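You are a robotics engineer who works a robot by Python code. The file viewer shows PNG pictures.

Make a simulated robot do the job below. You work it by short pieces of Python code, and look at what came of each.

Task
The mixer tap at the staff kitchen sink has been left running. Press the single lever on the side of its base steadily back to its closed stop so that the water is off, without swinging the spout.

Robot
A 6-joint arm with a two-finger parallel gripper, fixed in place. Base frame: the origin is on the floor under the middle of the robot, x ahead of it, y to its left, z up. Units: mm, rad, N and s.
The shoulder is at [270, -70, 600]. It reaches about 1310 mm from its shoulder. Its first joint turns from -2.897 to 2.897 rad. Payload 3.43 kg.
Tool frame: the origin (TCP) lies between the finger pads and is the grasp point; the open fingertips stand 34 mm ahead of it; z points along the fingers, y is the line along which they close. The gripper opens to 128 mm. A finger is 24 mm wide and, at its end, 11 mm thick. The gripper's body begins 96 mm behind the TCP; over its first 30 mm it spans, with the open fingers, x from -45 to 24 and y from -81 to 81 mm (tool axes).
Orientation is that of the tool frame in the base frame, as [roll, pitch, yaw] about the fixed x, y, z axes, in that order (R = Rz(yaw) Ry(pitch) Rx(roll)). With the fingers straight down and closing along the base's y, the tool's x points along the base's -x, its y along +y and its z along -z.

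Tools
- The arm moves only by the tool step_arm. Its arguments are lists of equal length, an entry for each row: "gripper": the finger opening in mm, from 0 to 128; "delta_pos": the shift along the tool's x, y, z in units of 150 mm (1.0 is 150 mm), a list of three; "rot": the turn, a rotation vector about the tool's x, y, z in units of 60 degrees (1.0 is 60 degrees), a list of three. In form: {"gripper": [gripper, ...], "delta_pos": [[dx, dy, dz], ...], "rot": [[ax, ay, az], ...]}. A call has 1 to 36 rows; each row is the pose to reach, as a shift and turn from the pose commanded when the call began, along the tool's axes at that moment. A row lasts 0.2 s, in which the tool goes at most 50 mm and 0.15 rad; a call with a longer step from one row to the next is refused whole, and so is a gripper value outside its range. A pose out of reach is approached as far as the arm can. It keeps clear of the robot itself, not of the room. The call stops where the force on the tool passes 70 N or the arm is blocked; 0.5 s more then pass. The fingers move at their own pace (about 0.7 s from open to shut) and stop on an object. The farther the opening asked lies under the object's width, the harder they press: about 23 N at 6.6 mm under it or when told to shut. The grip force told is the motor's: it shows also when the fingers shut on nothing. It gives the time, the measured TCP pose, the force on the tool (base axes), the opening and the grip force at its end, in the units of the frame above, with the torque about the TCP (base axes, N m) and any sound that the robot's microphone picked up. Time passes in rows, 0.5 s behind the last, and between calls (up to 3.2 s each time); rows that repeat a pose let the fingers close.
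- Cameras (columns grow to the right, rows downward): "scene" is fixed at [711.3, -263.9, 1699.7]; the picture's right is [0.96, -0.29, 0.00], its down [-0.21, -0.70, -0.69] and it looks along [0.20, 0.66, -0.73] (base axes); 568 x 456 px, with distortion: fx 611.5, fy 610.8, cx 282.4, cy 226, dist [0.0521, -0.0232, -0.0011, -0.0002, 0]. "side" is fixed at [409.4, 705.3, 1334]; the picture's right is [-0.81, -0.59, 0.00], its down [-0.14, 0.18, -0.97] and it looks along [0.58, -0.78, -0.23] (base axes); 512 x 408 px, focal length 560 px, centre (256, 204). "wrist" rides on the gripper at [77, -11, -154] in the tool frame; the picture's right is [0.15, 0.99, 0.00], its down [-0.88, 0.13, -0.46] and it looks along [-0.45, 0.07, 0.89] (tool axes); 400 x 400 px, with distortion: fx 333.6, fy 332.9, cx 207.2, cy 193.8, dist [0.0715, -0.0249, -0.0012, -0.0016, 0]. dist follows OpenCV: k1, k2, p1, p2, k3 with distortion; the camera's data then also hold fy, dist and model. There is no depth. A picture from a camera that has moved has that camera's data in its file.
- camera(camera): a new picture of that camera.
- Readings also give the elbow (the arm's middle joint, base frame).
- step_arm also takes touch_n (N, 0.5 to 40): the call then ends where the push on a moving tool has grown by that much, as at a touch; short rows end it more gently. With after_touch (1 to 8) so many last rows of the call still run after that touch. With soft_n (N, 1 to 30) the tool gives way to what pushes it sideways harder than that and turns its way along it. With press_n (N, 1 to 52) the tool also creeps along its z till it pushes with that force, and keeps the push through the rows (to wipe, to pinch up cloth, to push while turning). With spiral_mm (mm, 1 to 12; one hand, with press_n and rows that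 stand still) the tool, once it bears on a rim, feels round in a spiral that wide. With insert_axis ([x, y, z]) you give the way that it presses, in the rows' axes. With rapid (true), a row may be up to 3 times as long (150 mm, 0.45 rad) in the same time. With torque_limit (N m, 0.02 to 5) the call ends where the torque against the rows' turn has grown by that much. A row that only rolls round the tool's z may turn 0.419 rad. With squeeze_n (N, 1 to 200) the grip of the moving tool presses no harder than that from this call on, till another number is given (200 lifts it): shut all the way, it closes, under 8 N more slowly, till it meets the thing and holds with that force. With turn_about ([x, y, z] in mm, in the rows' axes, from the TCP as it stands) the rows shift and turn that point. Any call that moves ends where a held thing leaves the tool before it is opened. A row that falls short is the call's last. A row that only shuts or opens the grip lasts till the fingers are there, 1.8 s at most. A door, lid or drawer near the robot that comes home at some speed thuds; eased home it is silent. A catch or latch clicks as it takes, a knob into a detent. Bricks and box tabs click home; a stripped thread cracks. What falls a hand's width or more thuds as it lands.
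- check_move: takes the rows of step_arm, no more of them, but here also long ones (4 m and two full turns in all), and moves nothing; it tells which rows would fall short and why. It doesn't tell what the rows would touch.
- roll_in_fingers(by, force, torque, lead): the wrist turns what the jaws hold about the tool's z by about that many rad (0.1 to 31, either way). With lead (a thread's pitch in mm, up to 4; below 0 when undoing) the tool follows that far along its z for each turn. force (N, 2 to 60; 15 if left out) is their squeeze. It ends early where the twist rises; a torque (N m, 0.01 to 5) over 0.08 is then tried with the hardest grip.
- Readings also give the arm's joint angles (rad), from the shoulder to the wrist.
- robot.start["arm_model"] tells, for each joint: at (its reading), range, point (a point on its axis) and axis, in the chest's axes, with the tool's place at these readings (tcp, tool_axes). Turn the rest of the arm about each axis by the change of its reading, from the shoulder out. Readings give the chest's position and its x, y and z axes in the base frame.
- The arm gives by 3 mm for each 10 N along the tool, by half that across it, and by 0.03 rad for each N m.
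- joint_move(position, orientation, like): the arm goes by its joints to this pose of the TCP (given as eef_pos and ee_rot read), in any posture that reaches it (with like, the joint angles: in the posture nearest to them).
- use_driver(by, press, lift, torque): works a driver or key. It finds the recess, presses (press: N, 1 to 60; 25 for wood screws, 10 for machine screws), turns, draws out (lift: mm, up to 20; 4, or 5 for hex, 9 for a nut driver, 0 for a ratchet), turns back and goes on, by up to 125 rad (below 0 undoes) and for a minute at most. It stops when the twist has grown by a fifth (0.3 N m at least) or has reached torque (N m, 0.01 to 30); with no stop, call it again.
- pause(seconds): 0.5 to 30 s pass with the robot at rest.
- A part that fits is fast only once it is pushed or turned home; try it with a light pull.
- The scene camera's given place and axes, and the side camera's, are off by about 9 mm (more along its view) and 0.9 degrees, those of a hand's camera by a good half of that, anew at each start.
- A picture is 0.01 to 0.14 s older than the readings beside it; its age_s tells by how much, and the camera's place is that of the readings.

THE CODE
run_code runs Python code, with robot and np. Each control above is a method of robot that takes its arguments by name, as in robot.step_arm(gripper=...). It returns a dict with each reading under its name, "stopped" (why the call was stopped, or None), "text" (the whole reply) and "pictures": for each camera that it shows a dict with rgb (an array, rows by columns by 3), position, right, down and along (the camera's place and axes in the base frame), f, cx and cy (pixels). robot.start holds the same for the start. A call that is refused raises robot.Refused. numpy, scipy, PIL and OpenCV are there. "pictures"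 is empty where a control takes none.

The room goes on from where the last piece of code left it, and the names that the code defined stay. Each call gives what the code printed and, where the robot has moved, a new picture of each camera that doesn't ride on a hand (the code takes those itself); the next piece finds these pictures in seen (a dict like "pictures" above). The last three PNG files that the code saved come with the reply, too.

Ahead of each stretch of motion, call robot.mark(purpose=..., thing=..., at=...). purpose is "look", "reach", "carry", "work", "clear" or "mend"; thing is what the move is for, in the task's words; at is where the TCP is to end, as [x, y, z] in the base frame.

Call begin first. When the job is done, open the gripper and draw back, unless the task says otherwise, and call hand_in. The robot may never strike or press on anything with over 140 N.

Request:
begin()

```text
The code runs in /workdir/runs/start0.
time_s: 0.0
eef_pos: [610.9, 143.9, 1155.3]
ee_rot: [3.14, 0.0, 3.141]
wrist_force: [0.4, -0.2, 0.6]
ft_torque: [0.03, -0.01, 0.02]
finger_gap: 128.2
grip_force: 0.2
joint angles: [-0.564, -0.127, 0.0, 1.288, 0.0, 1.979, 0.564]
elbow: [248.4, -85.5, 1173.3]
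chest position: [271.1, 0.7, 598.3]
chest axes: [[1.0, 0.0, -0.0013], [0.0, 1.0, 0.0003], [0.0013, -0.0003, 1.0]]
at 0 s; pictures: scene, side
```

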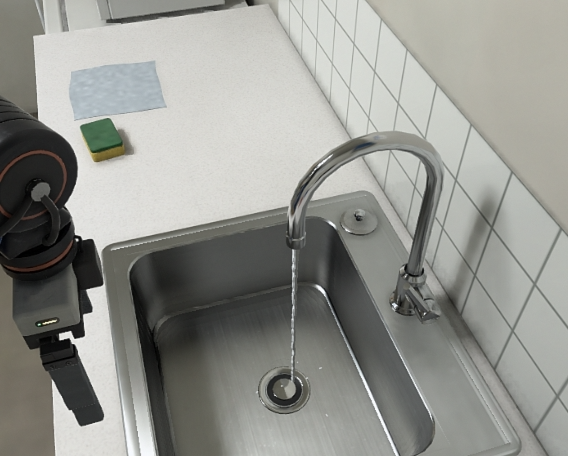

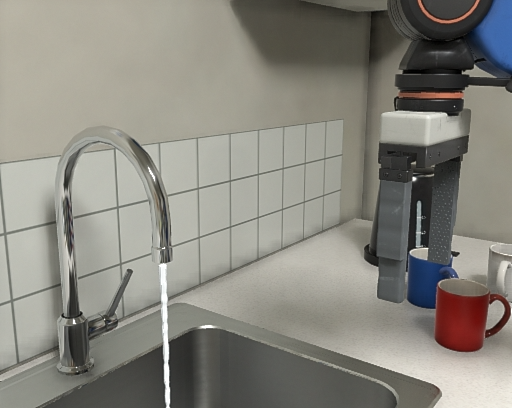

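```python
from PIL import Image
import cv2
print(robot.start.keys())
print(robot.start['text'])
P=robot.start['pictures']
for k,v in P.items():
    print(k,{a:(b if a!='rgb' else b.shape) for a,b in v.items()})
print(robot.start['arm_model'])
def crop(img,box,s,name):
    im=Image.fromarray(img).crop(box); im=im.resize((im.width*s,im.height*s),Image.BICUBIC); im.save(name)
crop(P['scene']['rgb'],(370,240,470,340),9,'a.png')
crop(P['side']['rgb'],(40,255,160,385),7,'b.png')
w=robot.camera(camera='wrist')
print(w['text'])
W0=w['pictures']['wrist']
print({a:(b if a!='rgb' else b.shape) for a,b in W0.items()})
crop(W0['rgb'],(0,0,400,400),2,'c.png')
```

```text
dict_keys(['stopped', 'text', 'time_s', 'eef_pos', 'ee_rot', 'wrist_force', 'ft_torque', 'finger_gap', 'grip_force', 'joint angles', 'elbow', 'chest position', 'chest axes', 'pictures', 'arm_model'])
time_s: 0.0
eef_pos: [610.9, 143.9, 1155.3]
ee_rot: [3.14, 0.0, 3.141]
wrist_force: [0.4, -0.2, 0.6]
ft_torque: [0.03, -0.01, 0.02]
finger_gap: 128.2
grip_force: 0.2
joint angles: [-0.564, -0.127, 0.0, 1.288, 0.0, 1.979, 0.564]
elbow: [248.4, -85.5, 1173.3]
chest position: [271.1, 0.7, 598.3]
chest axes: [[1.0, 0.0, -0.0013], [0.0, 1.0, 0.0003], [0.0013, -0.0003, 1.0]]
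scene {'position': array([ 711.3, -263.9, 1699.7]), 'right': array([ 0.9575, -0.2885,  0.    ]), 'down': array([-0.2098, -0.6962, -0.6866]), 'along': array([ 0.1981,  0.6574, -0.7271]), 'f': 611.5, 'cx': 282.4, 'cy': 226.0, 'fy': 610.8, 'dist': array([ 0.0521, -0.0232, -0.0011, -0.0002,  0.    ]), 'model': 'radial', 'age_s': 0.014, 'rgb': (456, 568, 3)}
wrist {'position': array([ 533.3,  131.9, 1310.4]), 'right': array([-0.1458,  0.9893,  0.0017]), 'down': array([0.8805, 0.1289, 0.4561]), 'along': array([ 0.451,  0.068, -0.89 ]), 'f': 333.6, 'cx': 207.2, 'cy': 193.8, 'fy': 332.9, 'dist': array([ 0.0715, -0.0249, -0.0012, -0.0016,  0.    ]), 'model': 'radial', 'age_s': 0.019, 'rgb': (400, 400, 3)}
side {'position': array([ 409.4,  705.3, 1334. ]), 'right': array([-0.8051, -0.5931,  0.    ]), 'down': array([-0.1357,  0.1842, -0.9735]), 'along': array([ 0.5774, -0.7838, -0.2288]), 'f': 560.5, 'cx': 256.0, 'cy': 204.0, 'age_s': 0.023, 'rgb': (408, 512, 3)}
{'at': [-0.56322, -0.12689, 0.0, 1.28753, 0.00052, 1.97955, 0.56357], 'range': [[-2.86234, 2.86234], [-1.46608, 2.05949], [0.0, 0.0], [0.03491, 2.56563], [-2.86234, 2.86234], [-2.00713, 2.00713], [-3.00197, 3.00197]], 'point': [[-0.6, -69.8, -163.4], [-0.8, -69.8, 1.6], [-19.4, -81.3, 171.9], [-25.1, -84.5, 575.0], [80.6, -17.6, 678.5], [337.5, 144.8, 811.0], [337.7, 144.9, 741.0]], 'axis': [[0.0013, -0.0003, -1.0], [-0.534, 0.8455, -0.001], [0.0, 0.0, 0.0], [-0.534, 0.8455, -0.001], [0.7749, 0.4898, 0.3996], [-0.5341, 0.8454, -0.0005], [0.0023, 0.0008, -1.0]], 'slides': [False, False, False, False, False, False, False], 'tcp': [338.1, 145.0, 560.0], 'tool_axes': [[-1.0, 0.0002, -0.0023], [0.0002, 1.0, 0.0008], [0.0023, 0.0008, -1.0]]}
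taken
{'position': array([ 533.3,  131.9, 1310.4]), 'right': array([-0.1458,  0.9893,  0.0017]), 'down': array([0.8805, 0.1289, 0.4561]), 'along': array([ 0.451,  0.068, -0.89 ]), 'f': 333.6, 'cx': 207.2, 'cy': 193.8, 'fy': 332.9, 'dist': array([ 0.0715, -0.0249, -0.0012, -0.0016,  0.    ]), 'model': 'radial', 'age_s': 0.019, 'rgb': (400, 400, 3)}
at 0 s; pictures: a.png, b.png, c.png
```

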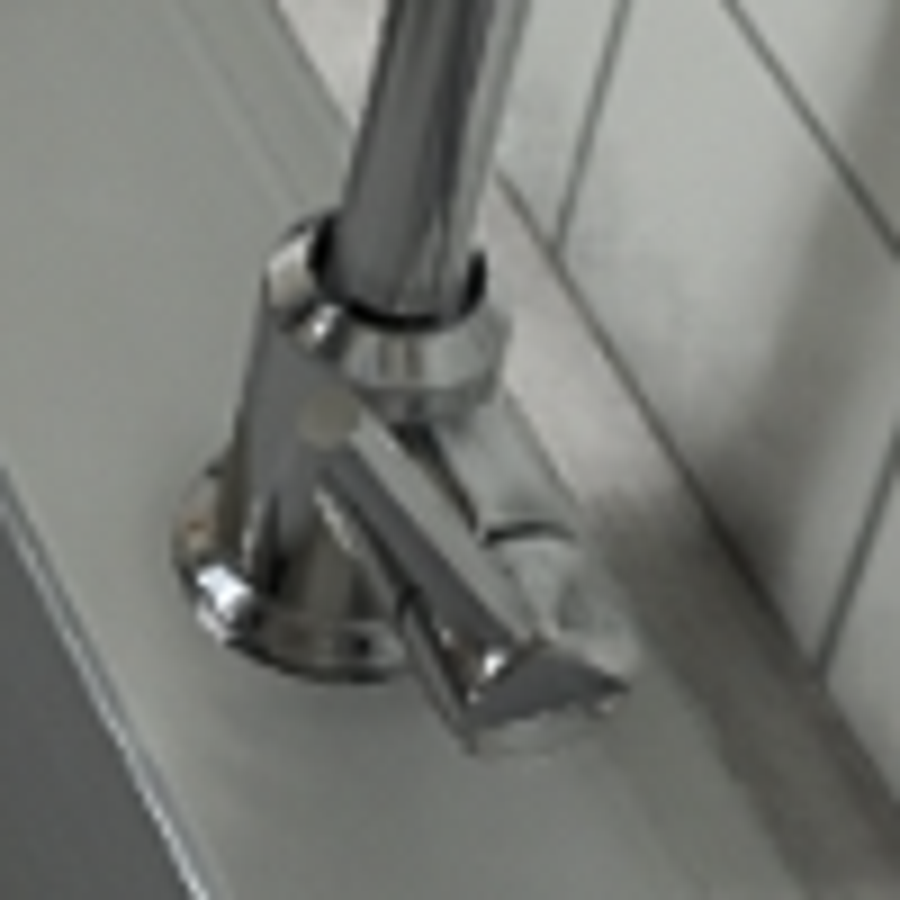

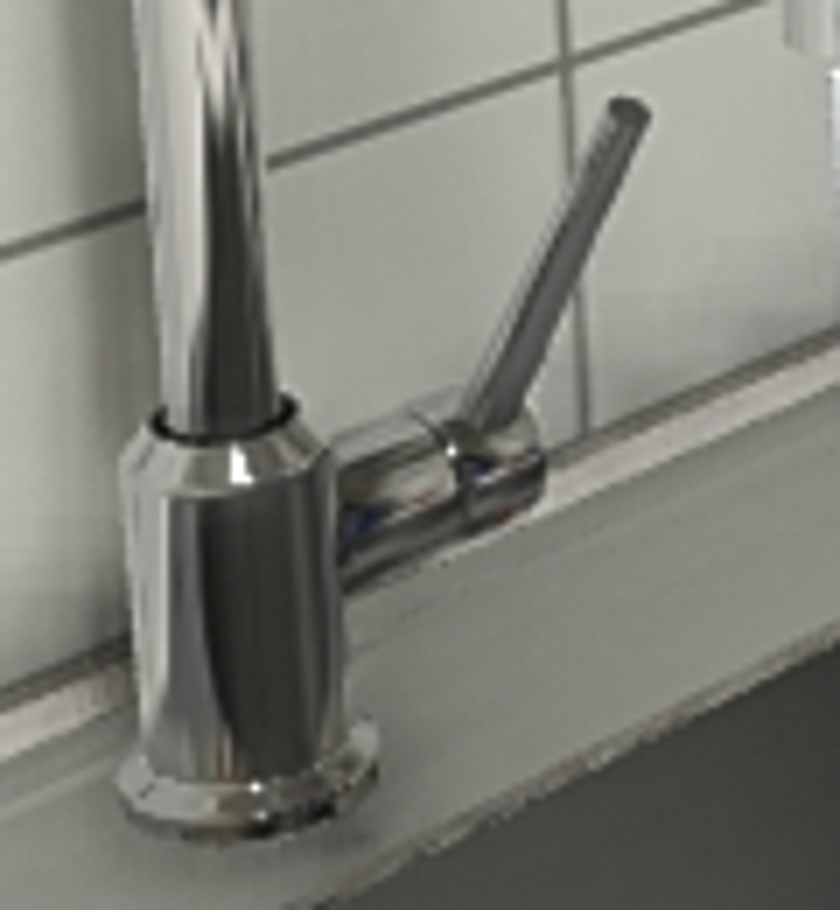

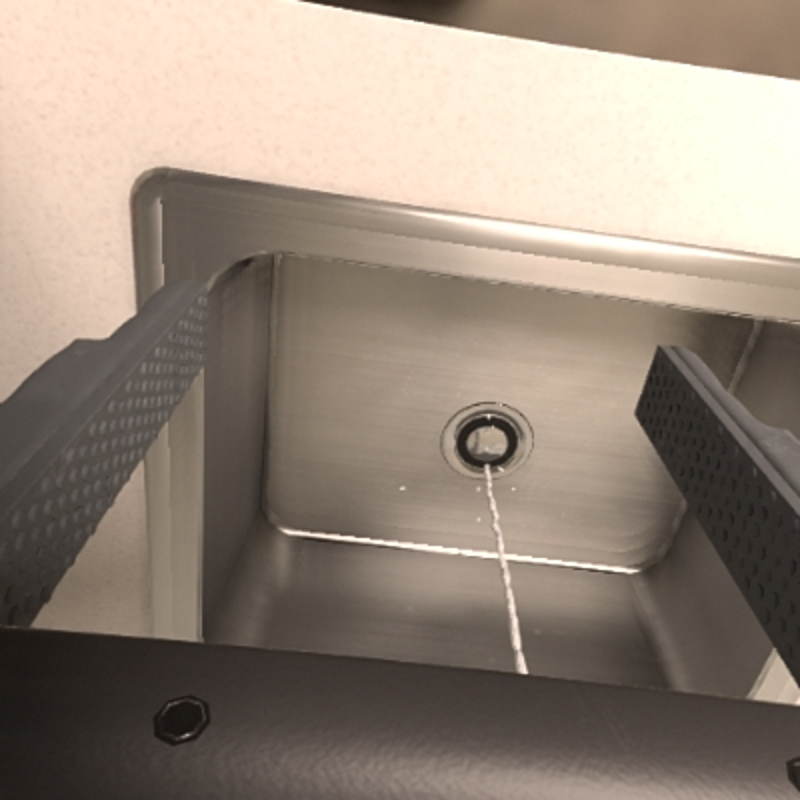

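```python
def ray(c,u,v):
    K=np.array([[c['f'],0,c['cx']],[0,c.get('fy',c['f']),c['cy']],[0,0,1]])
    d=np.array(c.get('dist',np.zeros(5)),float)
    x,y=cv2.undistortPoints(np.array([[[u,v]]],float),K,d)[0,0]
    r=x*np.array(c['right'])+y*np.array(c['down'])+np.array(c['along'])
    return np.array(c['position'],float),r/np.linalg.norm(r)
def proj(c,p):
    K=np.array([[c['f'],0,c['cx']],[0,c.get('fy',c['f']),c['cy']],[0,0,1]])
    d=np.array(c.get('dist',np.zeros(5)),float)
    R=np.array([c['right'],c['down'],c['along']])
    q=(np.atleast_2d(p)-c['position'])@R.T
    return cv2.projectPoints(q.astype(float),np.zeros(3),np.zeros(3),K,d)[0][:,0]
def tri(*rs):
    A=np.zeros((3,3));b=np.zeros(3)
    for o,d in rs:
        M=np.eye(3)-np.outer(d,d);A+=M;b+=M@o
    p=np.linalg.solve(A,b)
    return p,[round(float(np.linalg.norm(np.cross(p-o,d))),1) for o,d in rs]
S,D=P['scene'],P['side']
def sc(x,y): return (370+x/9-.5,240+y/9-.5)
def sd(x,y): return (40+x/7-.5,255+y/7-.5)
np.set_printoptions(precision=1,suppress=True)
for n,a,b in [('tip',sc(328,413),sd(630,108)),('root',sc(500,655),sd(490,425)),('basetop',sc(397,268),sd(225,415)),('basebot',sc(315,555),sd(248,775)),('hubend',sc(545,700),sd(505,455)),('nozzle',(295.5,244),(162,260)),('apex',(385,139),(102,134))]:
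    print(n,*tri(ray(S,*a),ray(D,*b)))
print('drain',*tri(ray(S,284,389),ray(W0,243.5,220)))
crop(S['rgb'],(0,0,568,456),2,'a.png')
crop(D['rgb'],(0,0,512,408),2,'b.png')
```

```text
tip [1023.1  180.1 1044.8] [6.3, 6.3]
root [1069.7  183.9  960.5] [7.7, 7.7]
basetop [1076.5  246.9  983.9] [7.3, 7.3]
basebot [1075.6  248.4  901.6] [7.7, 7.7]
hubend [1075.4  177.9  950.6] [5.6, 5.6]
nozzle [ 885.9  243.7 1105.6] [6.8, 6.8]
apex [ 990.2  243.2 1253.9] [4.4, 4.4]
drain [872.4 251.4 723.4] [9.8, 9.8]
at 0 s; pictures: a.png, b.png
```

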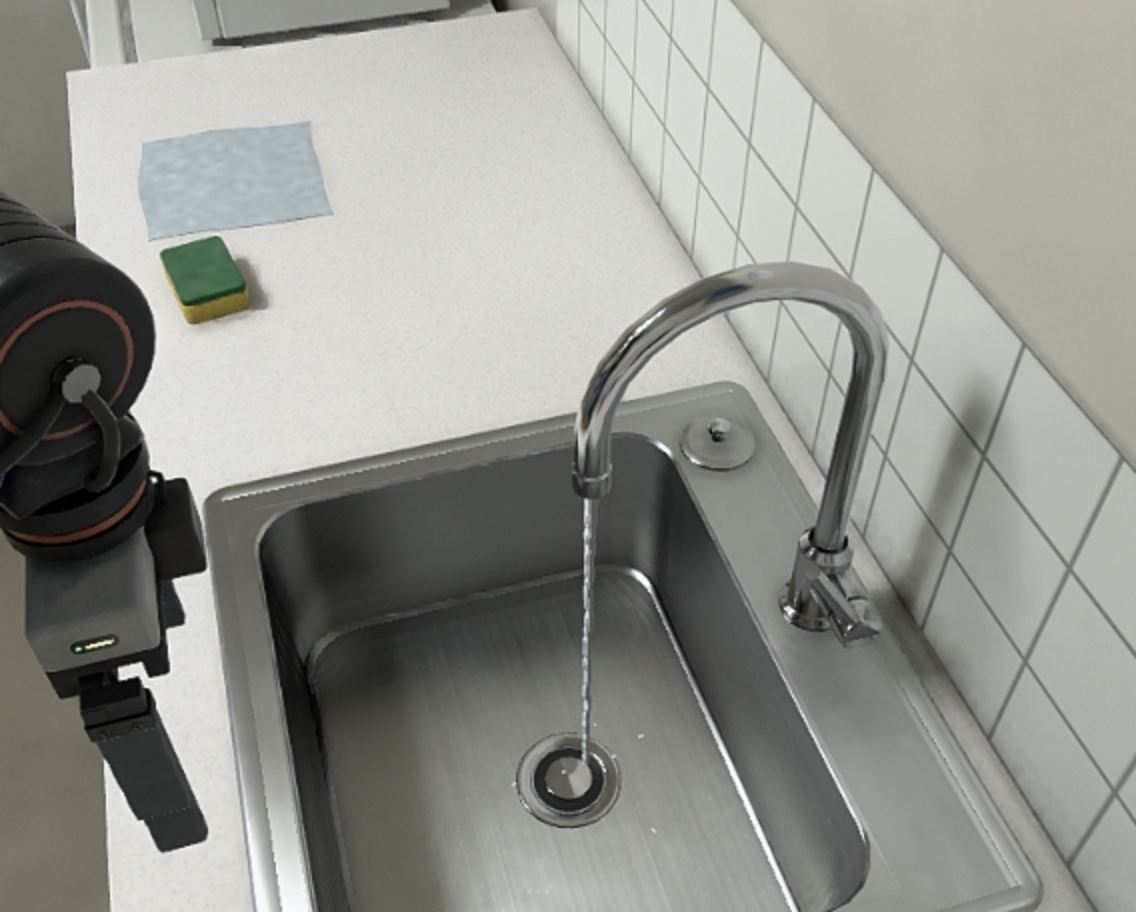

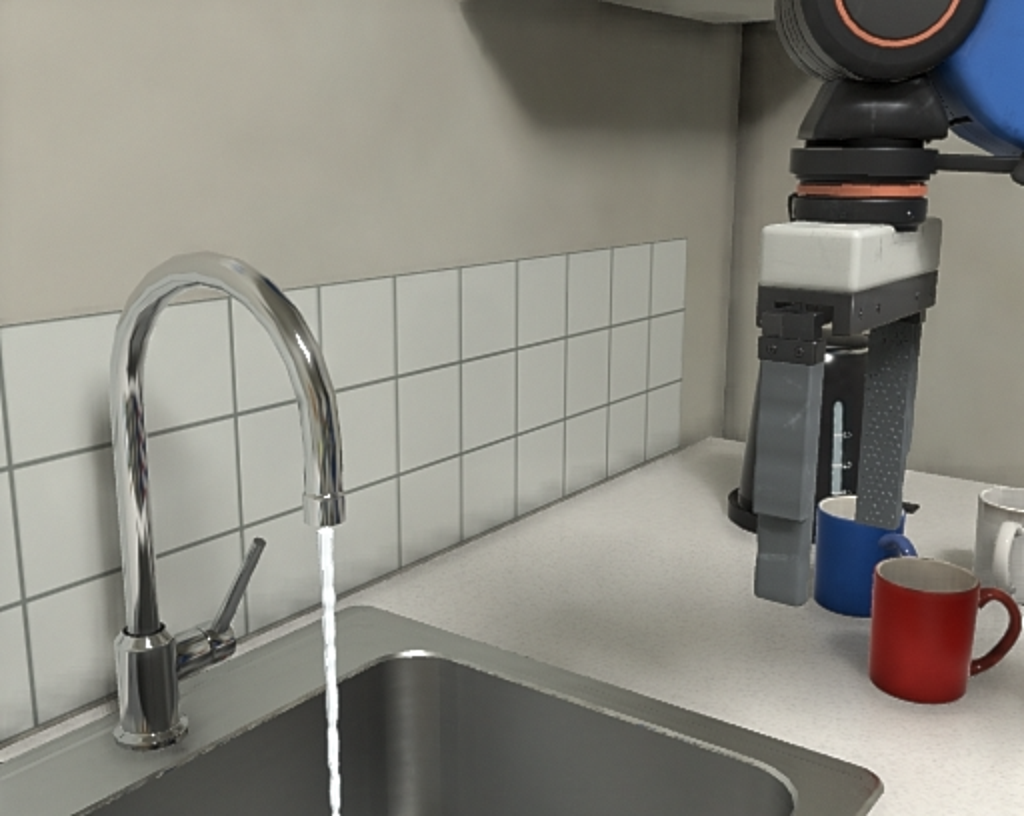

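```python
from scipy.spatial.transform import Rotation as Rot, Slerp
from PIL import ImageDraw
def pose(r): return np.array(r['eef_pos'],float),Rot.from_euler('xyz',r['ee_rot']).as_matrix()
p0,R0=pose(robot.start)
def tips(p,R,g):
    return np.array([p+R@np.array([x,s*(g/2+t),34]) for s in(1,-1) for x in(-12,12) for t in (0,11)])
def over(c,pts,box,s,name):
    im=Image.fromarray(c['rgb']).crop(box); im=im.resize((im.width*s,im.height*s),Image.BICUBIC)
    d=ImageDraw.Draw(im)
    for i,(u,v) in enumerate(proj(c,pts)):
        x=(u+.5-box[0])*s;y=(v+.5-box[1])*s
        d.ellipse((x-3,y-3,x+3,y+3),outline='red');d.text((x+4,y),str(i),fill='yellow')
    im.save(name)
T=tips(p0,R0,128.2)
over(S,T,(20,340,140,450),7,'a.png');over(D,T,(360,230,480,330),7,'b.png');over(W0,T,(0,0,400,400),2,'c.png')
def onz(c,u,v,z):
    o,d=ray(c,u,v);return o+d*(z-o[2])/d[2]
print('wall',onz(S,495,368,900),onz(S,347,128,900),onz(D,200,284,900),onz(D,340,225,900))
print('mugs',onz(D,460,340,900),onz(D,428,300,900),onz(D,505,292,900),'kettle',onz(D,400,255,900))
print('front edge',onz(S,34,37,900),onz(S,55,450,900))
```

```text
wall [1144.8   94.7  900. ] [1142.3  692.8  900. ] [1162.9 -118.7  900. ] [1148.3 -711.2  900. ]
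mugs [ 644.1 -186.   900. ] [ 746.4 -319.8  900. ] [ 635.1 -452.8  900. ] kettle [ 899.2 -552.   900. ]
front edge [ 522.9 1259.4  900. ] [522.9 154.6 900. ]
at 0 s; pictures: a.png, b.png, c.png
```

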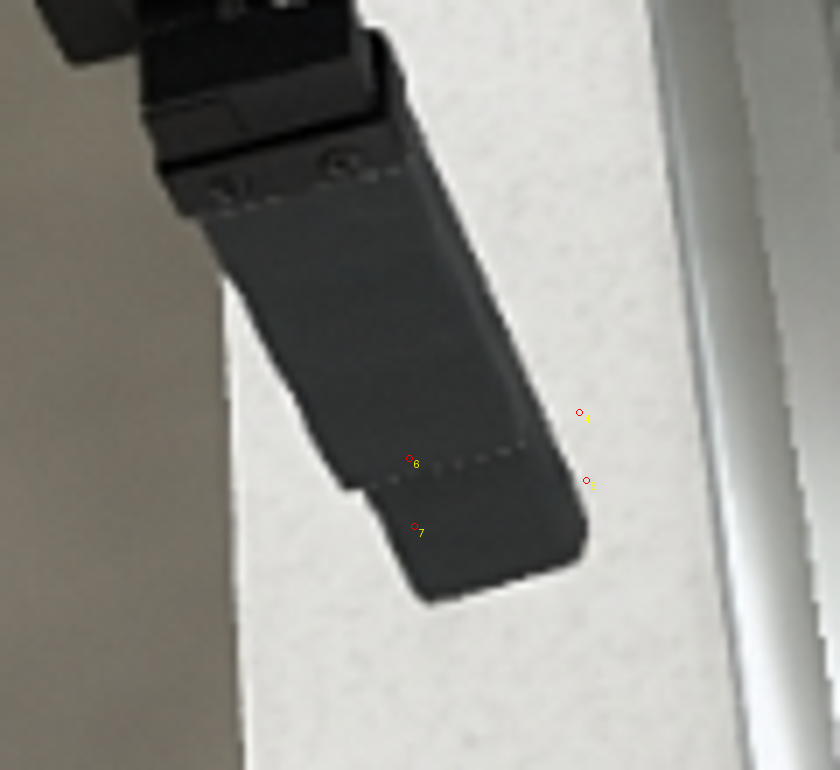

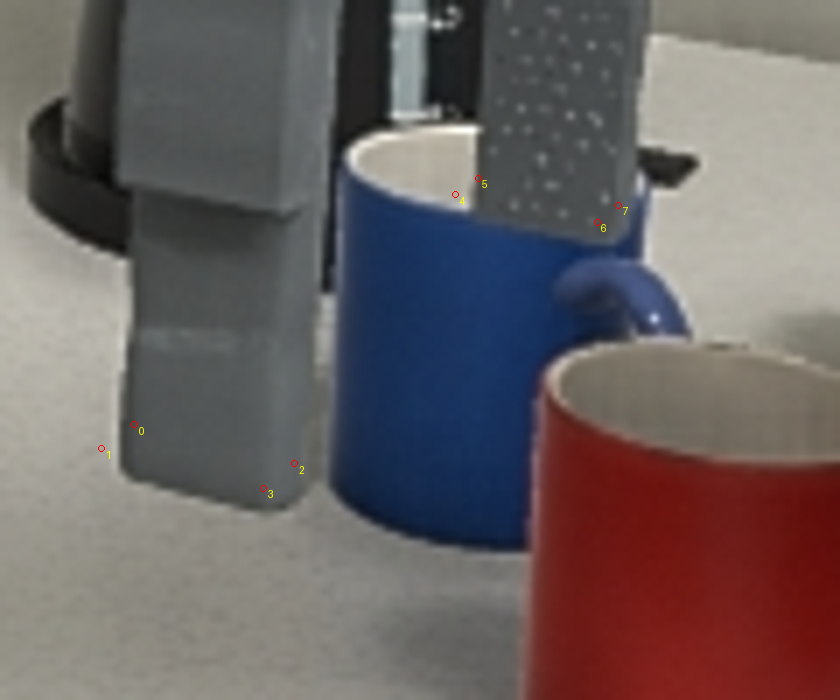

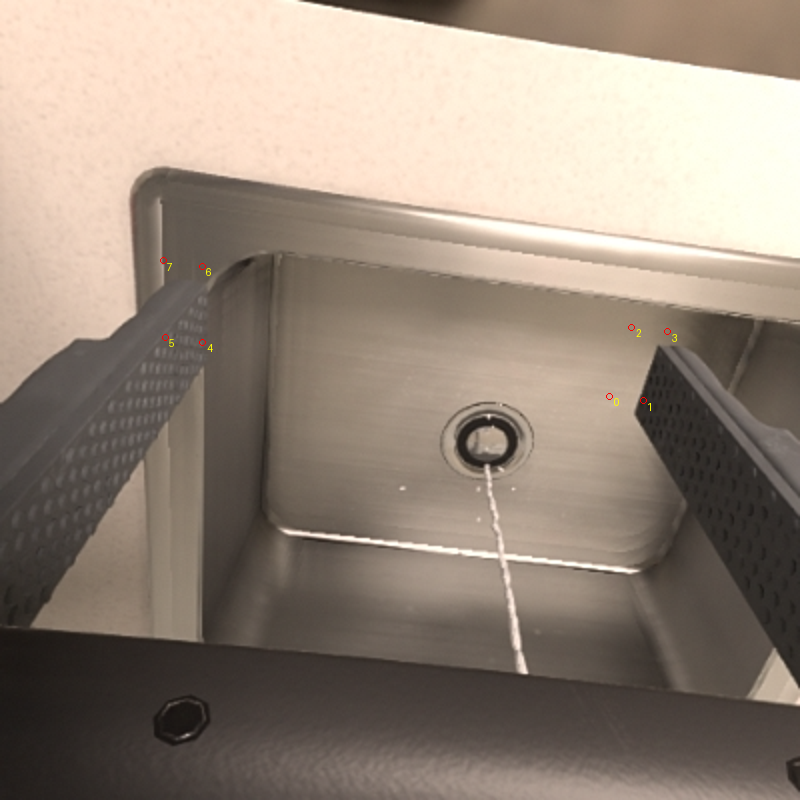

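```python
oS=np.array([1,11.]);oD=np.array([2.5,3.5])
L={}
for n,a,b in [('tip',sc(328,413),sd(630,108)),('root',sc(500,655),sd(490,425)),('basetop',sc(397,268),sd(225,415)),('basebot',sc(315,555),sd(248,775)),('hubend',sc(545,700),sd(505,455)),('nozzle',(295.5,244),(162,260)),('apex',(385,139),(102,134))]:
    L[n],e=tri(ray(S,*(np.array(a)-oS)),ray(D,*(np.array(b)-oD)));print(n,L[n],e)
pp,ps=np.radians(30),np.radians(30)
z=np.array([np.cos(pp)*np.cos(ps),np.cos(pp)*np.sin(ps),-np.sin(pp)])
y=np.array([0,1.,0]);y-=z*(y@z);y/=np.linalg.norm(y)
R1=np.column_stack([np.cross(y,z),y,z])
with np.printoptions(precision=3):print(R1,Rot.from_matrix(R0.T@R1).magnitude())
def rows(pc,Rc,ps_,Rs,gs):
    return dict(gripper=[float(g) for g in gs],delta_pos=[list(map(float,Rc.T@(p-pc)/150)) for p in ps_],rot=[list(map(float,Rot.from_matrix(Rc.T@R).as_rotvec()/(np.pi/3))) for R in Rs])
E=np.array([-12,0,34.])  # upper edge of the shut fingertips
edge1=np.array([975,L['tip'][1],L['tip'][2]-22])
p1=edge1-R1@E;print(p1)
n=14
s=np.arange(1,n+1)/n; s=s*s*(3-2*s)
sl=Slerp([0,1],Rot.from_matrix([R0,R1]))
ctrl=np.array([780,115,1100.])
path=[(1-t)**2*p0+2*t*(1-t)*ctrl+t*t*p1 for t in s];Rs=sl(s).as_matrix()
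gs=np.clip(128*(1-np.arange(1,n+1)/6),0,128)
A=rows(p0,R0,path,Rs,gs)
print(robot.check_move(**A)['text'])
box=np.array([[x,y,z] for x in(-45,24) for y in(-81,81) for z in(-96,-170)])
for p,R in zip(path,Rs):
    q=p+box@R.T;print(p,q[q[:,1].argmax()],q[:,2].min().round())
```

```text
tip [1022.2  188.4 1054.7] [3.2, 3.2]
root [1068.3  192.7  971.9] [4.3, 4.3]
basetop [1074.7  255.3  995.4] [3.3, 3.3]
basebot [1073.6  257.3  914.5] [3.6, 3.6]
hubend [1074.   186.6  962.2] [2.2, 2.2]
nozzle [ 885.2  252.  1114.4] [3.5, 3.5]
apex [ 989.6  249.8 1261.4] [1.3, 1.3]
[[-0.555 -0.36   0.75 ]
 [ 0.     0.901  0.433]
 [-0.832  0.24  -0.5  ]] 1.0718817898956696
[ 942.8  173.7 1039.7]
every row is in reach
[ 615.8  143.1 1153.7] [ 659.3  223.5 1250.9] 1249.0
[ 629.6  141.  1149.2] [ 668.4  220.1 1249.3] 1242.0
[ 650.7  138.3 1142.2] [ 682.3  215.3 1246.5] 1231.0
[ 677.7  135.9 1133.2] [ 699.7  209.8 1242. ] 1216.0
[ 709.   134.5 1122.6] [ 719.4  204.5 1235.7] 1199.0
[ 743.   134.7 1111. ] [ 740.7  200.  1227.3] 1178.0
[ 778.4  136.9 1098.8] [ 762.5  196.9 1216.9] 1157.0
[ 813.7  141.1 1086.4] [ 784.3  195.4 1204.7] 1134.0
[ 847.4  146.9 1074.4] [ 805.2  195.5 1191.3] 1112.0
[ 878.   153.9 1063.4] [ 824.5  197.1 1177.7] 1092.0
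[ 904.3  161.1 1053.9] [ 841.3  199.5 1165. ] 1074.0
[ 924.8  167.5 1046.4] [ 854.7  202.2 1154.4] 1061.0
[ 938.1  172.  1041.5] [ 863.5  204.3 1147.2] 1052.0
[ 942.8  173.7 1039.7] [ 866.6  205.1 1144.6] 1048.0
at 0 s; pictures: scene, side
```

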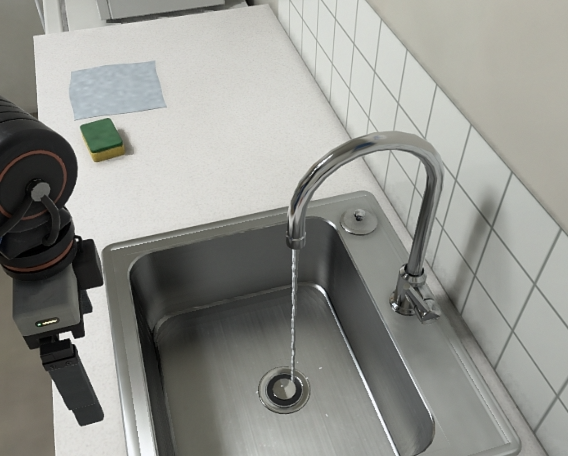

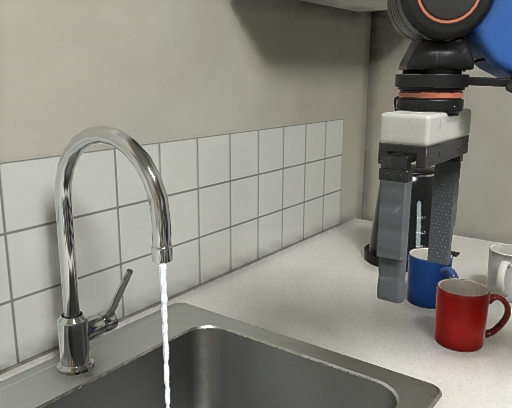

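```python
robot.mark(purpose='reach',thing='lever of the mixer tap',at=[float(v) for v in p1])
r=robot.step_arm(**A);print(r['text'])
pc,Rc=p1.copy(),R1.copy()
W1=robot.camera(camera='wrist')['pictures']['wrist']
S1=robot.camera(camera='scene')['pictures']['scene']
D1=robot.camera(camera='side')['pictures']['side']
pm,Rm=pose(r)
T1=np.vstack([tips(pm,Rm,0),L['tip'],L['root'],L['basetop'],L['basebot']])
over(S1,T1,(300,230,460,350),6,'a.png');over(D1,T1,(40,225,220,385),6,'b.png');over(W1,T1,(0,0,400,400),3,'c.png')
```

```text
time_s: 4.0
eef_pos: [941.9, 175.5, 1043.0]
ee_rot: [2.7, 0.983, -3.135]
wrist_force: [-1.2, 1.0, -0.5]
ft_torque: [0.0, -0.01, 0.01]
finger_gap: 0.0
grip_force: 16.9
joint angles: [-0.276, -0.058, 0.0, 1.726, 0.468, 0.489, -0.267]
elbow: [282.9, -67.6, 1174.6]
joints allow a turn about the tool's z of: [3.316, -2.618]
chest position: [271.2, 0.7, 598.3]
chest axes: [[1.0, 0.0, -0.0015], [0.0, 1.0, 0.0004], [0.0015, -0.0004, 1.0]]
at 4 s; pictures: scene, side, a.png, b.png, c.png
```

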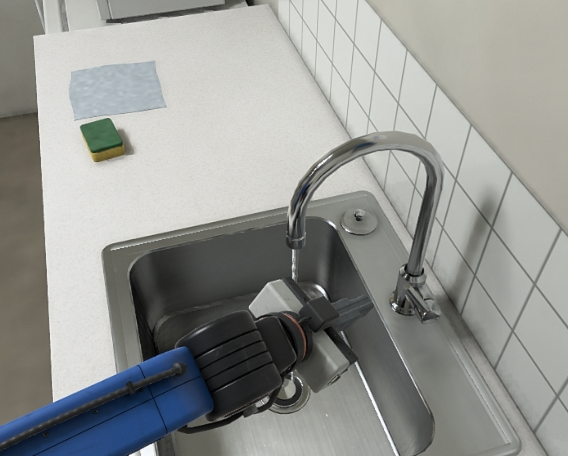

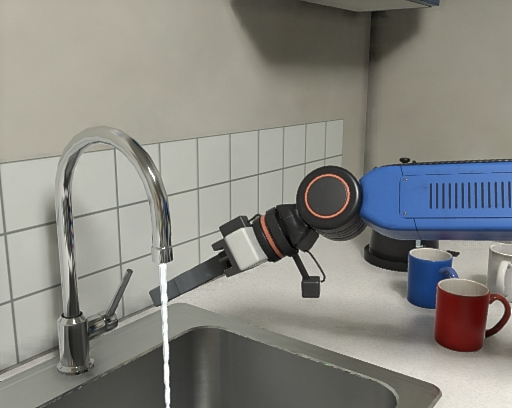

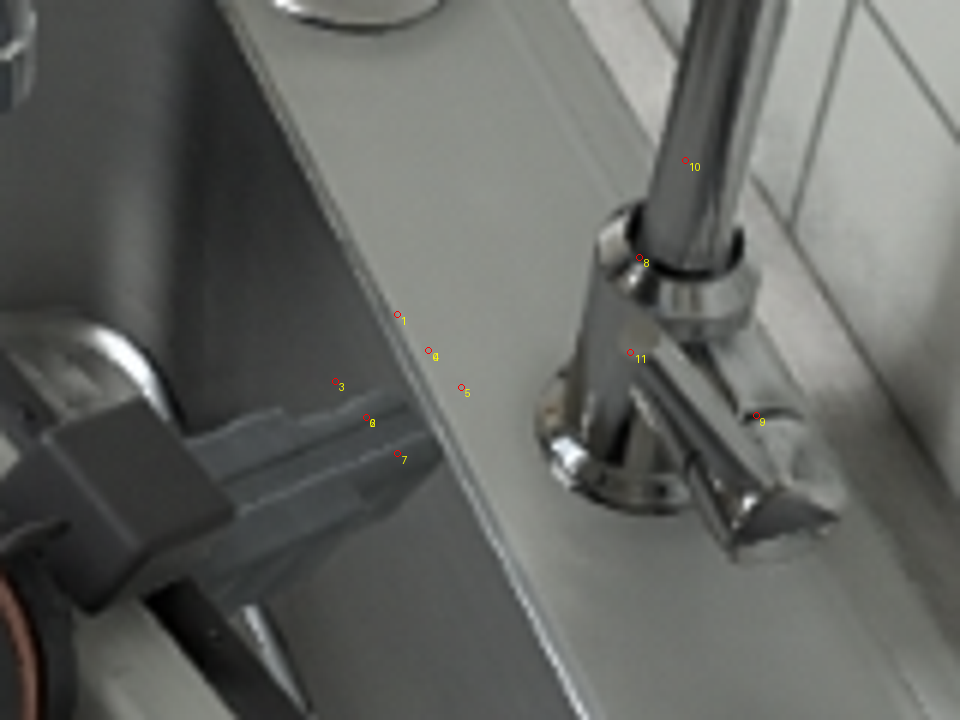

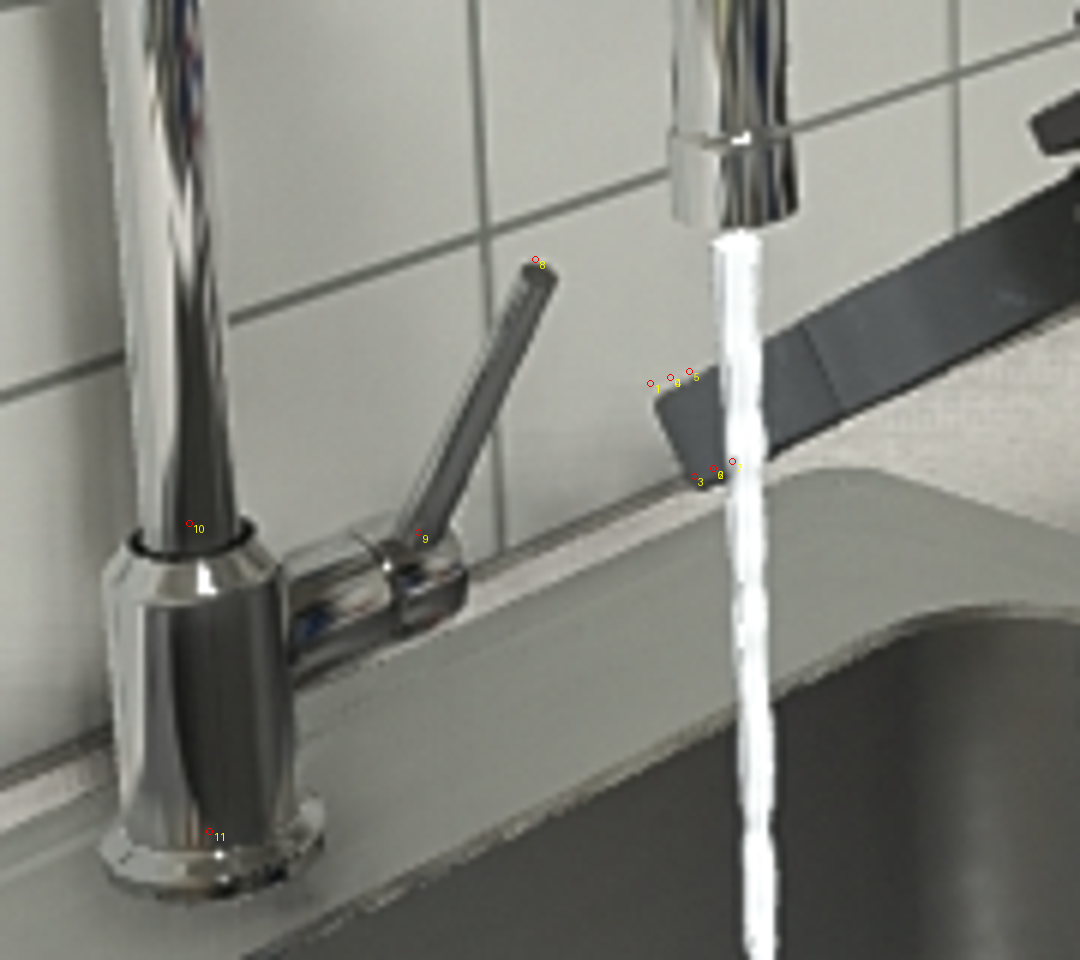

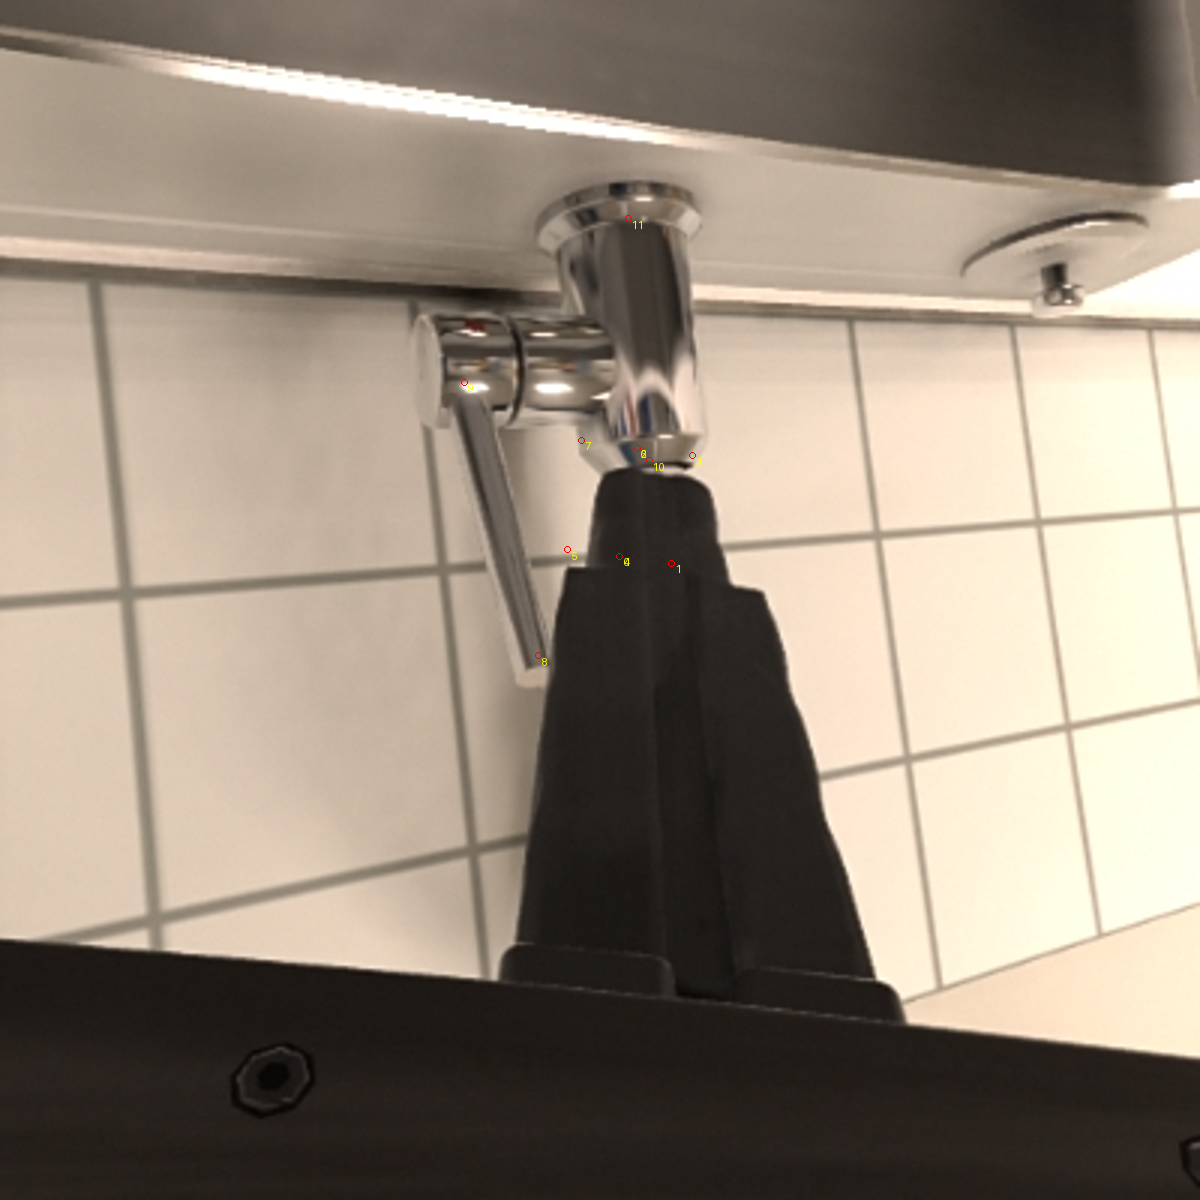

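```python
from scipy.optimize import least_squares
Tt=tips(pm,Rm,0)
def px(x0,y0,s,x,y): return np.array([x0+x/s-.5,y0+y/s-.5])
known=[(0,S,T[7],px(20,340,7,425,604),1),(0,S,T[5],px(20,340,7,590,562),1),
(1,D,T[1],px(360,230,7,119,476),1),(1,D,T[3],px(360,230,7,282,514),1),(1,D,T[4],px(360,230,7,473,220),1),(1,D,T[6],px(360,230,7,615,245),1),
(2,W0,T[2],px(0,0,2,660,346),1.5),(2,W0,T[0],px(0,0,2,635,413),1.5),(2,W0,T[6],px(0,0,2,208,283),1.5),(2,W0,T[4],px(0,0,2,208,358),1.5),
(0,S1,Tt[0],px(300,230,6,415,407),2),(0,S1,Tt[5],px(300,230,6,447,442),2),
(1,D1,Tt[1],px(40,225,6,653,402),.7),(1,D1,Tt[3],px(40,225,6,698,493),.7),
(2,W1,Tt[7],px(0,0,3,602,466),1),(2,W1,Tt[3],px(0,0,3,712,481),1)]
names=['tip','root','basetop','basebot','drain']
obs=[(0,S,0,sc(328,413),.7),(1,D,0,sd(630,108),.7),(2,W1,0,px(0,0,3,535,680),1),
(0,S,1,sc(500,655),2),(1,D,1,sd(490,425),1.5),(2,W1,1,px(0,0,3,468,395),2),
(0,S,2,sc(397,268),1),(1,D,2,sd(225,415),1),(2,W1,2,px(0,0,3,645,472),2),
(0,S,3,sc(315,555),2),(1,D,3,sd(248,775),1.5),(2,W1,3,px(0,0,3,620,222),2),
(0,S,4,(284,389),2),(2,W0,4,(243.5,220),2)]
def adj(c,x):
    R=np.array([c['right'],c['down'],c['along']]).T
    Rn=R@Rot.from_rotvec(x[3:]).as_matrix()
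    d=dict(c);d.update(position=c['position']+R@x[:3],right=Rn[:,0],down=Rn[:,1],along=Rn[:,2]);return d
sig=np.array([6,6,10,.012,.012,.012]*2+[4,4,7,.007,.007,.007])
def res(x):
    cs=x[:18].reshape(3,6);X=x[18:].reshape(-1,3);o=[x[:18]/sig]
    for i,c,p,uv,s_ in known:o.append((proj(adj(c,cs[i]),p)[0]-uv)/s_)
    for i,c,j,uv,s_ in obs:o.append((proj(adj(c,cs[i]),X[j])[0]-uv)/s_)
    return np.concatenate(o)
L['drain']=np.array([872,251,723.])
sol=least_squares(res,np.r_[np.zeros(18),np.concatenate([L[n] for n in names])],x_scale=np.r_[sig,np.ones(15)*5])
cs=sol.x[:18].reshape(3,6);X=dict(zip(names,sol.x[18:].reshape(-1,3)))
print(sol.fun);print(X);print('edge',pm+Rm@E,Tt)
v=X['tip']-X['root'];print(np.degrees(np.arctan2(v[0],v[2])),np.linalg.norm(v))
crop(W1['rgb'],(120,50,260,240),6,'a.png')
```

```text
[-0.2 -1.1 -1.   0.9  0.3  0.  -0.3 -0.1  0.4  0.3  0.  -0.2 -0.9 -1.5
  1.3 -0.1 -0.4  0.1 -0.5  0.2  0.3 -0.4 -0.  -0.2  0.1  0.2 -0.2 -0.3
  0.   0.2 -1.2 -0.6 -1.   0.9 -0.2 -0.3 -0.2  0.8 -0.1  0.7 -0.1  0.8
 -0.1 -0.6 -0.4  0.1 -0.1 -0.5  1.6 -0.2  0.1 -0.3  0.2  0.  -0.1 -0.1
 -0.3 -1.   0.1  0.3 -0.6  0.   0.3 -0.1  0.2  0.2  0.3  0.1  0.4 -0.
  0.3  0.2  0.2  0.1 -0.2  0.6  0.5  0.6]
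{'tip': array([1024.9,  185. , 1053.6]), 'root': array([1070.3,  190.4,  971. ]), 'basetop': array([1078.4,  251.1,  993.6]), 'basebot': array([1077.9,  252.3,  911.7]), 'drain': array([872.2, 252.6, 730.7])}
edge [ 974.   190.2 1035.9] [[ 974.   190.2 1035.9]
 [ 970.1  200.2 1038.5]
 [ 960.7  190.2 1016. ]
 [ 956.8  200.1 1018.6]
 [ 974.   190.2 1035.9]
 [ 978.   180.3 1033.3]
 [ 960.7  190.2 1016. ]
 [ 964.7  180.2 1013.4]]
-28.785709786930603 94.4211345912677
at 4 s; pictures: a.png
```

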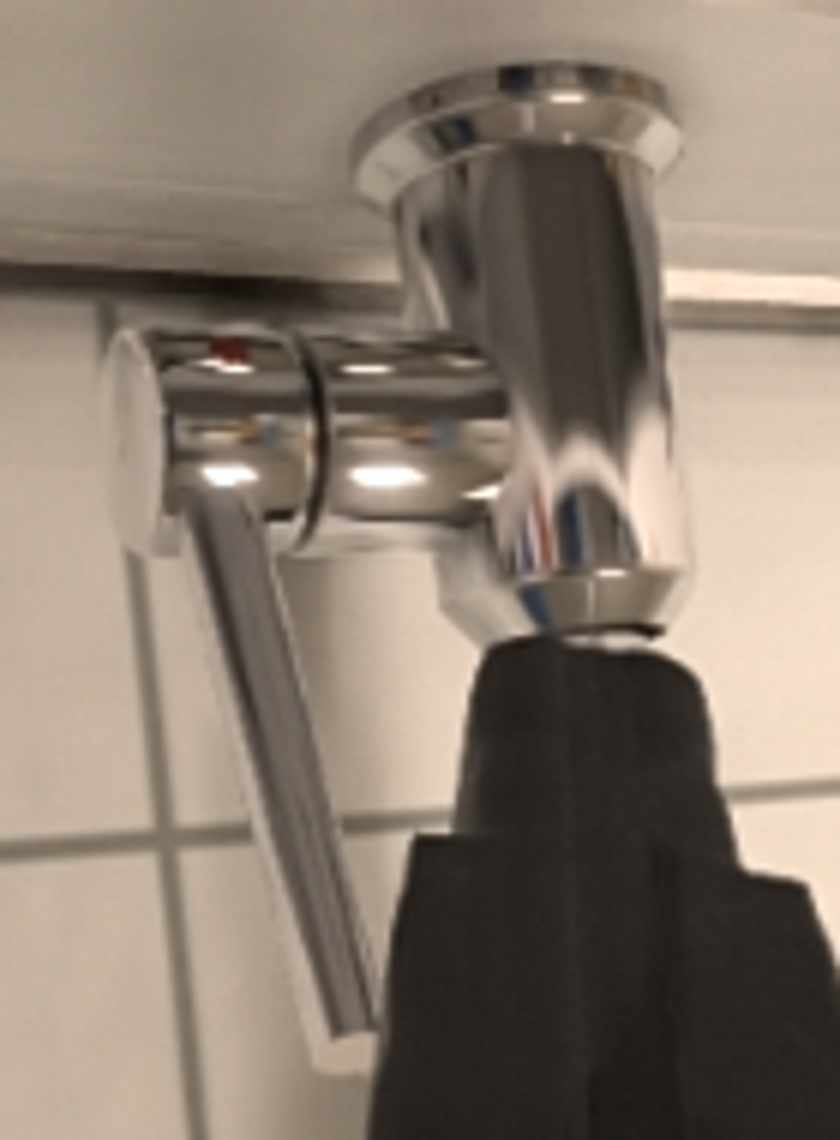

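```python
piv=np.array([1078,185,957.])
def edge_at(deg,rad=90):
    t=np.radians(deg);return piv+rad*np.array([np.sin(t),0,np.cos(t)])-6*np.array([np.cos(t),0,-np.sin(t)])
pc,Rc=pm.copy(),Rm.copy()
p2=edge_at(-34)-Rc@E
robot.mark(purpose='reach',thing='lever of the mixer tap',at=[float(v) for v in p2])
r=robot.step_arm(**rows(pc,Rc,[pc+(p2-pc)*t for t in(.25,.6,.87,1)],[Rc]*4,[0]*4));print(r['text']);pc=p2
if not r['stopped'] and np.linalg.norm(r['wrist_force'])<5:
    angs=np.arange(-32.5,10,1.5)
    path=[edge_at(a)-Rc@E for a in angs]
    robot.mark(purpose='work',thing='lever of the mixer tap',at=[float(v) for v in edge_at(0)-Rc@E])
    r=robot.step_arm(**rows(pc,Rc,path,[Rc]*len(path),[0]*len(path)),touch_n=12);print(r['text'])
pm2,Rm2=pose(r);print('edge',pm2+Rm2@E)
W2=robot.camera(camera='wrist')['pictures']['wrist']
S2=robot.camera(camera='scene')['pictures']['scene']
D2=robot.camera(camera='side')['pictures']['side']
crop(S2['rgb'],(340,220,500,340),6,'a.png');crop(D2['rgb'],(40,225,220,385),6,'b.png');crop(W2['rgb'],(0,0,400,400),2,'c.png')
```

```text
time_s: 5.0
eef_pos: [990.2, 170.3, 1034.0]
ee_rot: [2.701, 0.977, -3.134]
wrist_force: [-0.2, -1.3, -1.3]
ft_torque: [0.01, -0.01, 0.0]
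finger_gap: 0.0
grip_force: 16.8
joint angles: [-0.243, 0.021, 0.0, 1.656, 0.527, 0.497, -0.339]
elbow: [325.6, -57.3, 1171.5]
joints allow a turn about the tool's z of: [3.316, -2.618]
chest position: [271.3, 0.7, 598.2]
chest axes: [[1.0, 0.0, -0.0017], [0.0, 1.0, 0.0004], [0.0017, -0.0004, 1.0]]
time_s: 10.4
eef_pos: [1037.7, 170.1, 1052.3]
ee_rot: [2.7, 0.98, -3.134]
wrist_force: [-1.5, -0.8, 0.2]
ft_torque: [0.02, 0.03, 0.05]
finger_gap: 0.0
grip_force: 16.2
joint angles: [-0.223, 0.103, 0.0, 1.525, 0.511, 0.552, -0.323]
elbow: [371.9, -46.7, 1164.8]
joints allow a turn about the tool's z of: [3.316, -2.618]
chest position: [271.4, 0.7, 598.3]
chest axes: [[1.0, 0.0, -0.0016], [0.0, 1.0, 0.0004], [0.0016, -0.0004, 1.0]]
stopped in row 25: the force on the tool changed by as much as was asked; the commanded pose now lies on the row's line, as far along as the tool got
edge [1069.8  184.9 1045.1]
at 10 s; pictures: scene, side, a.png, b.png, c.png
```

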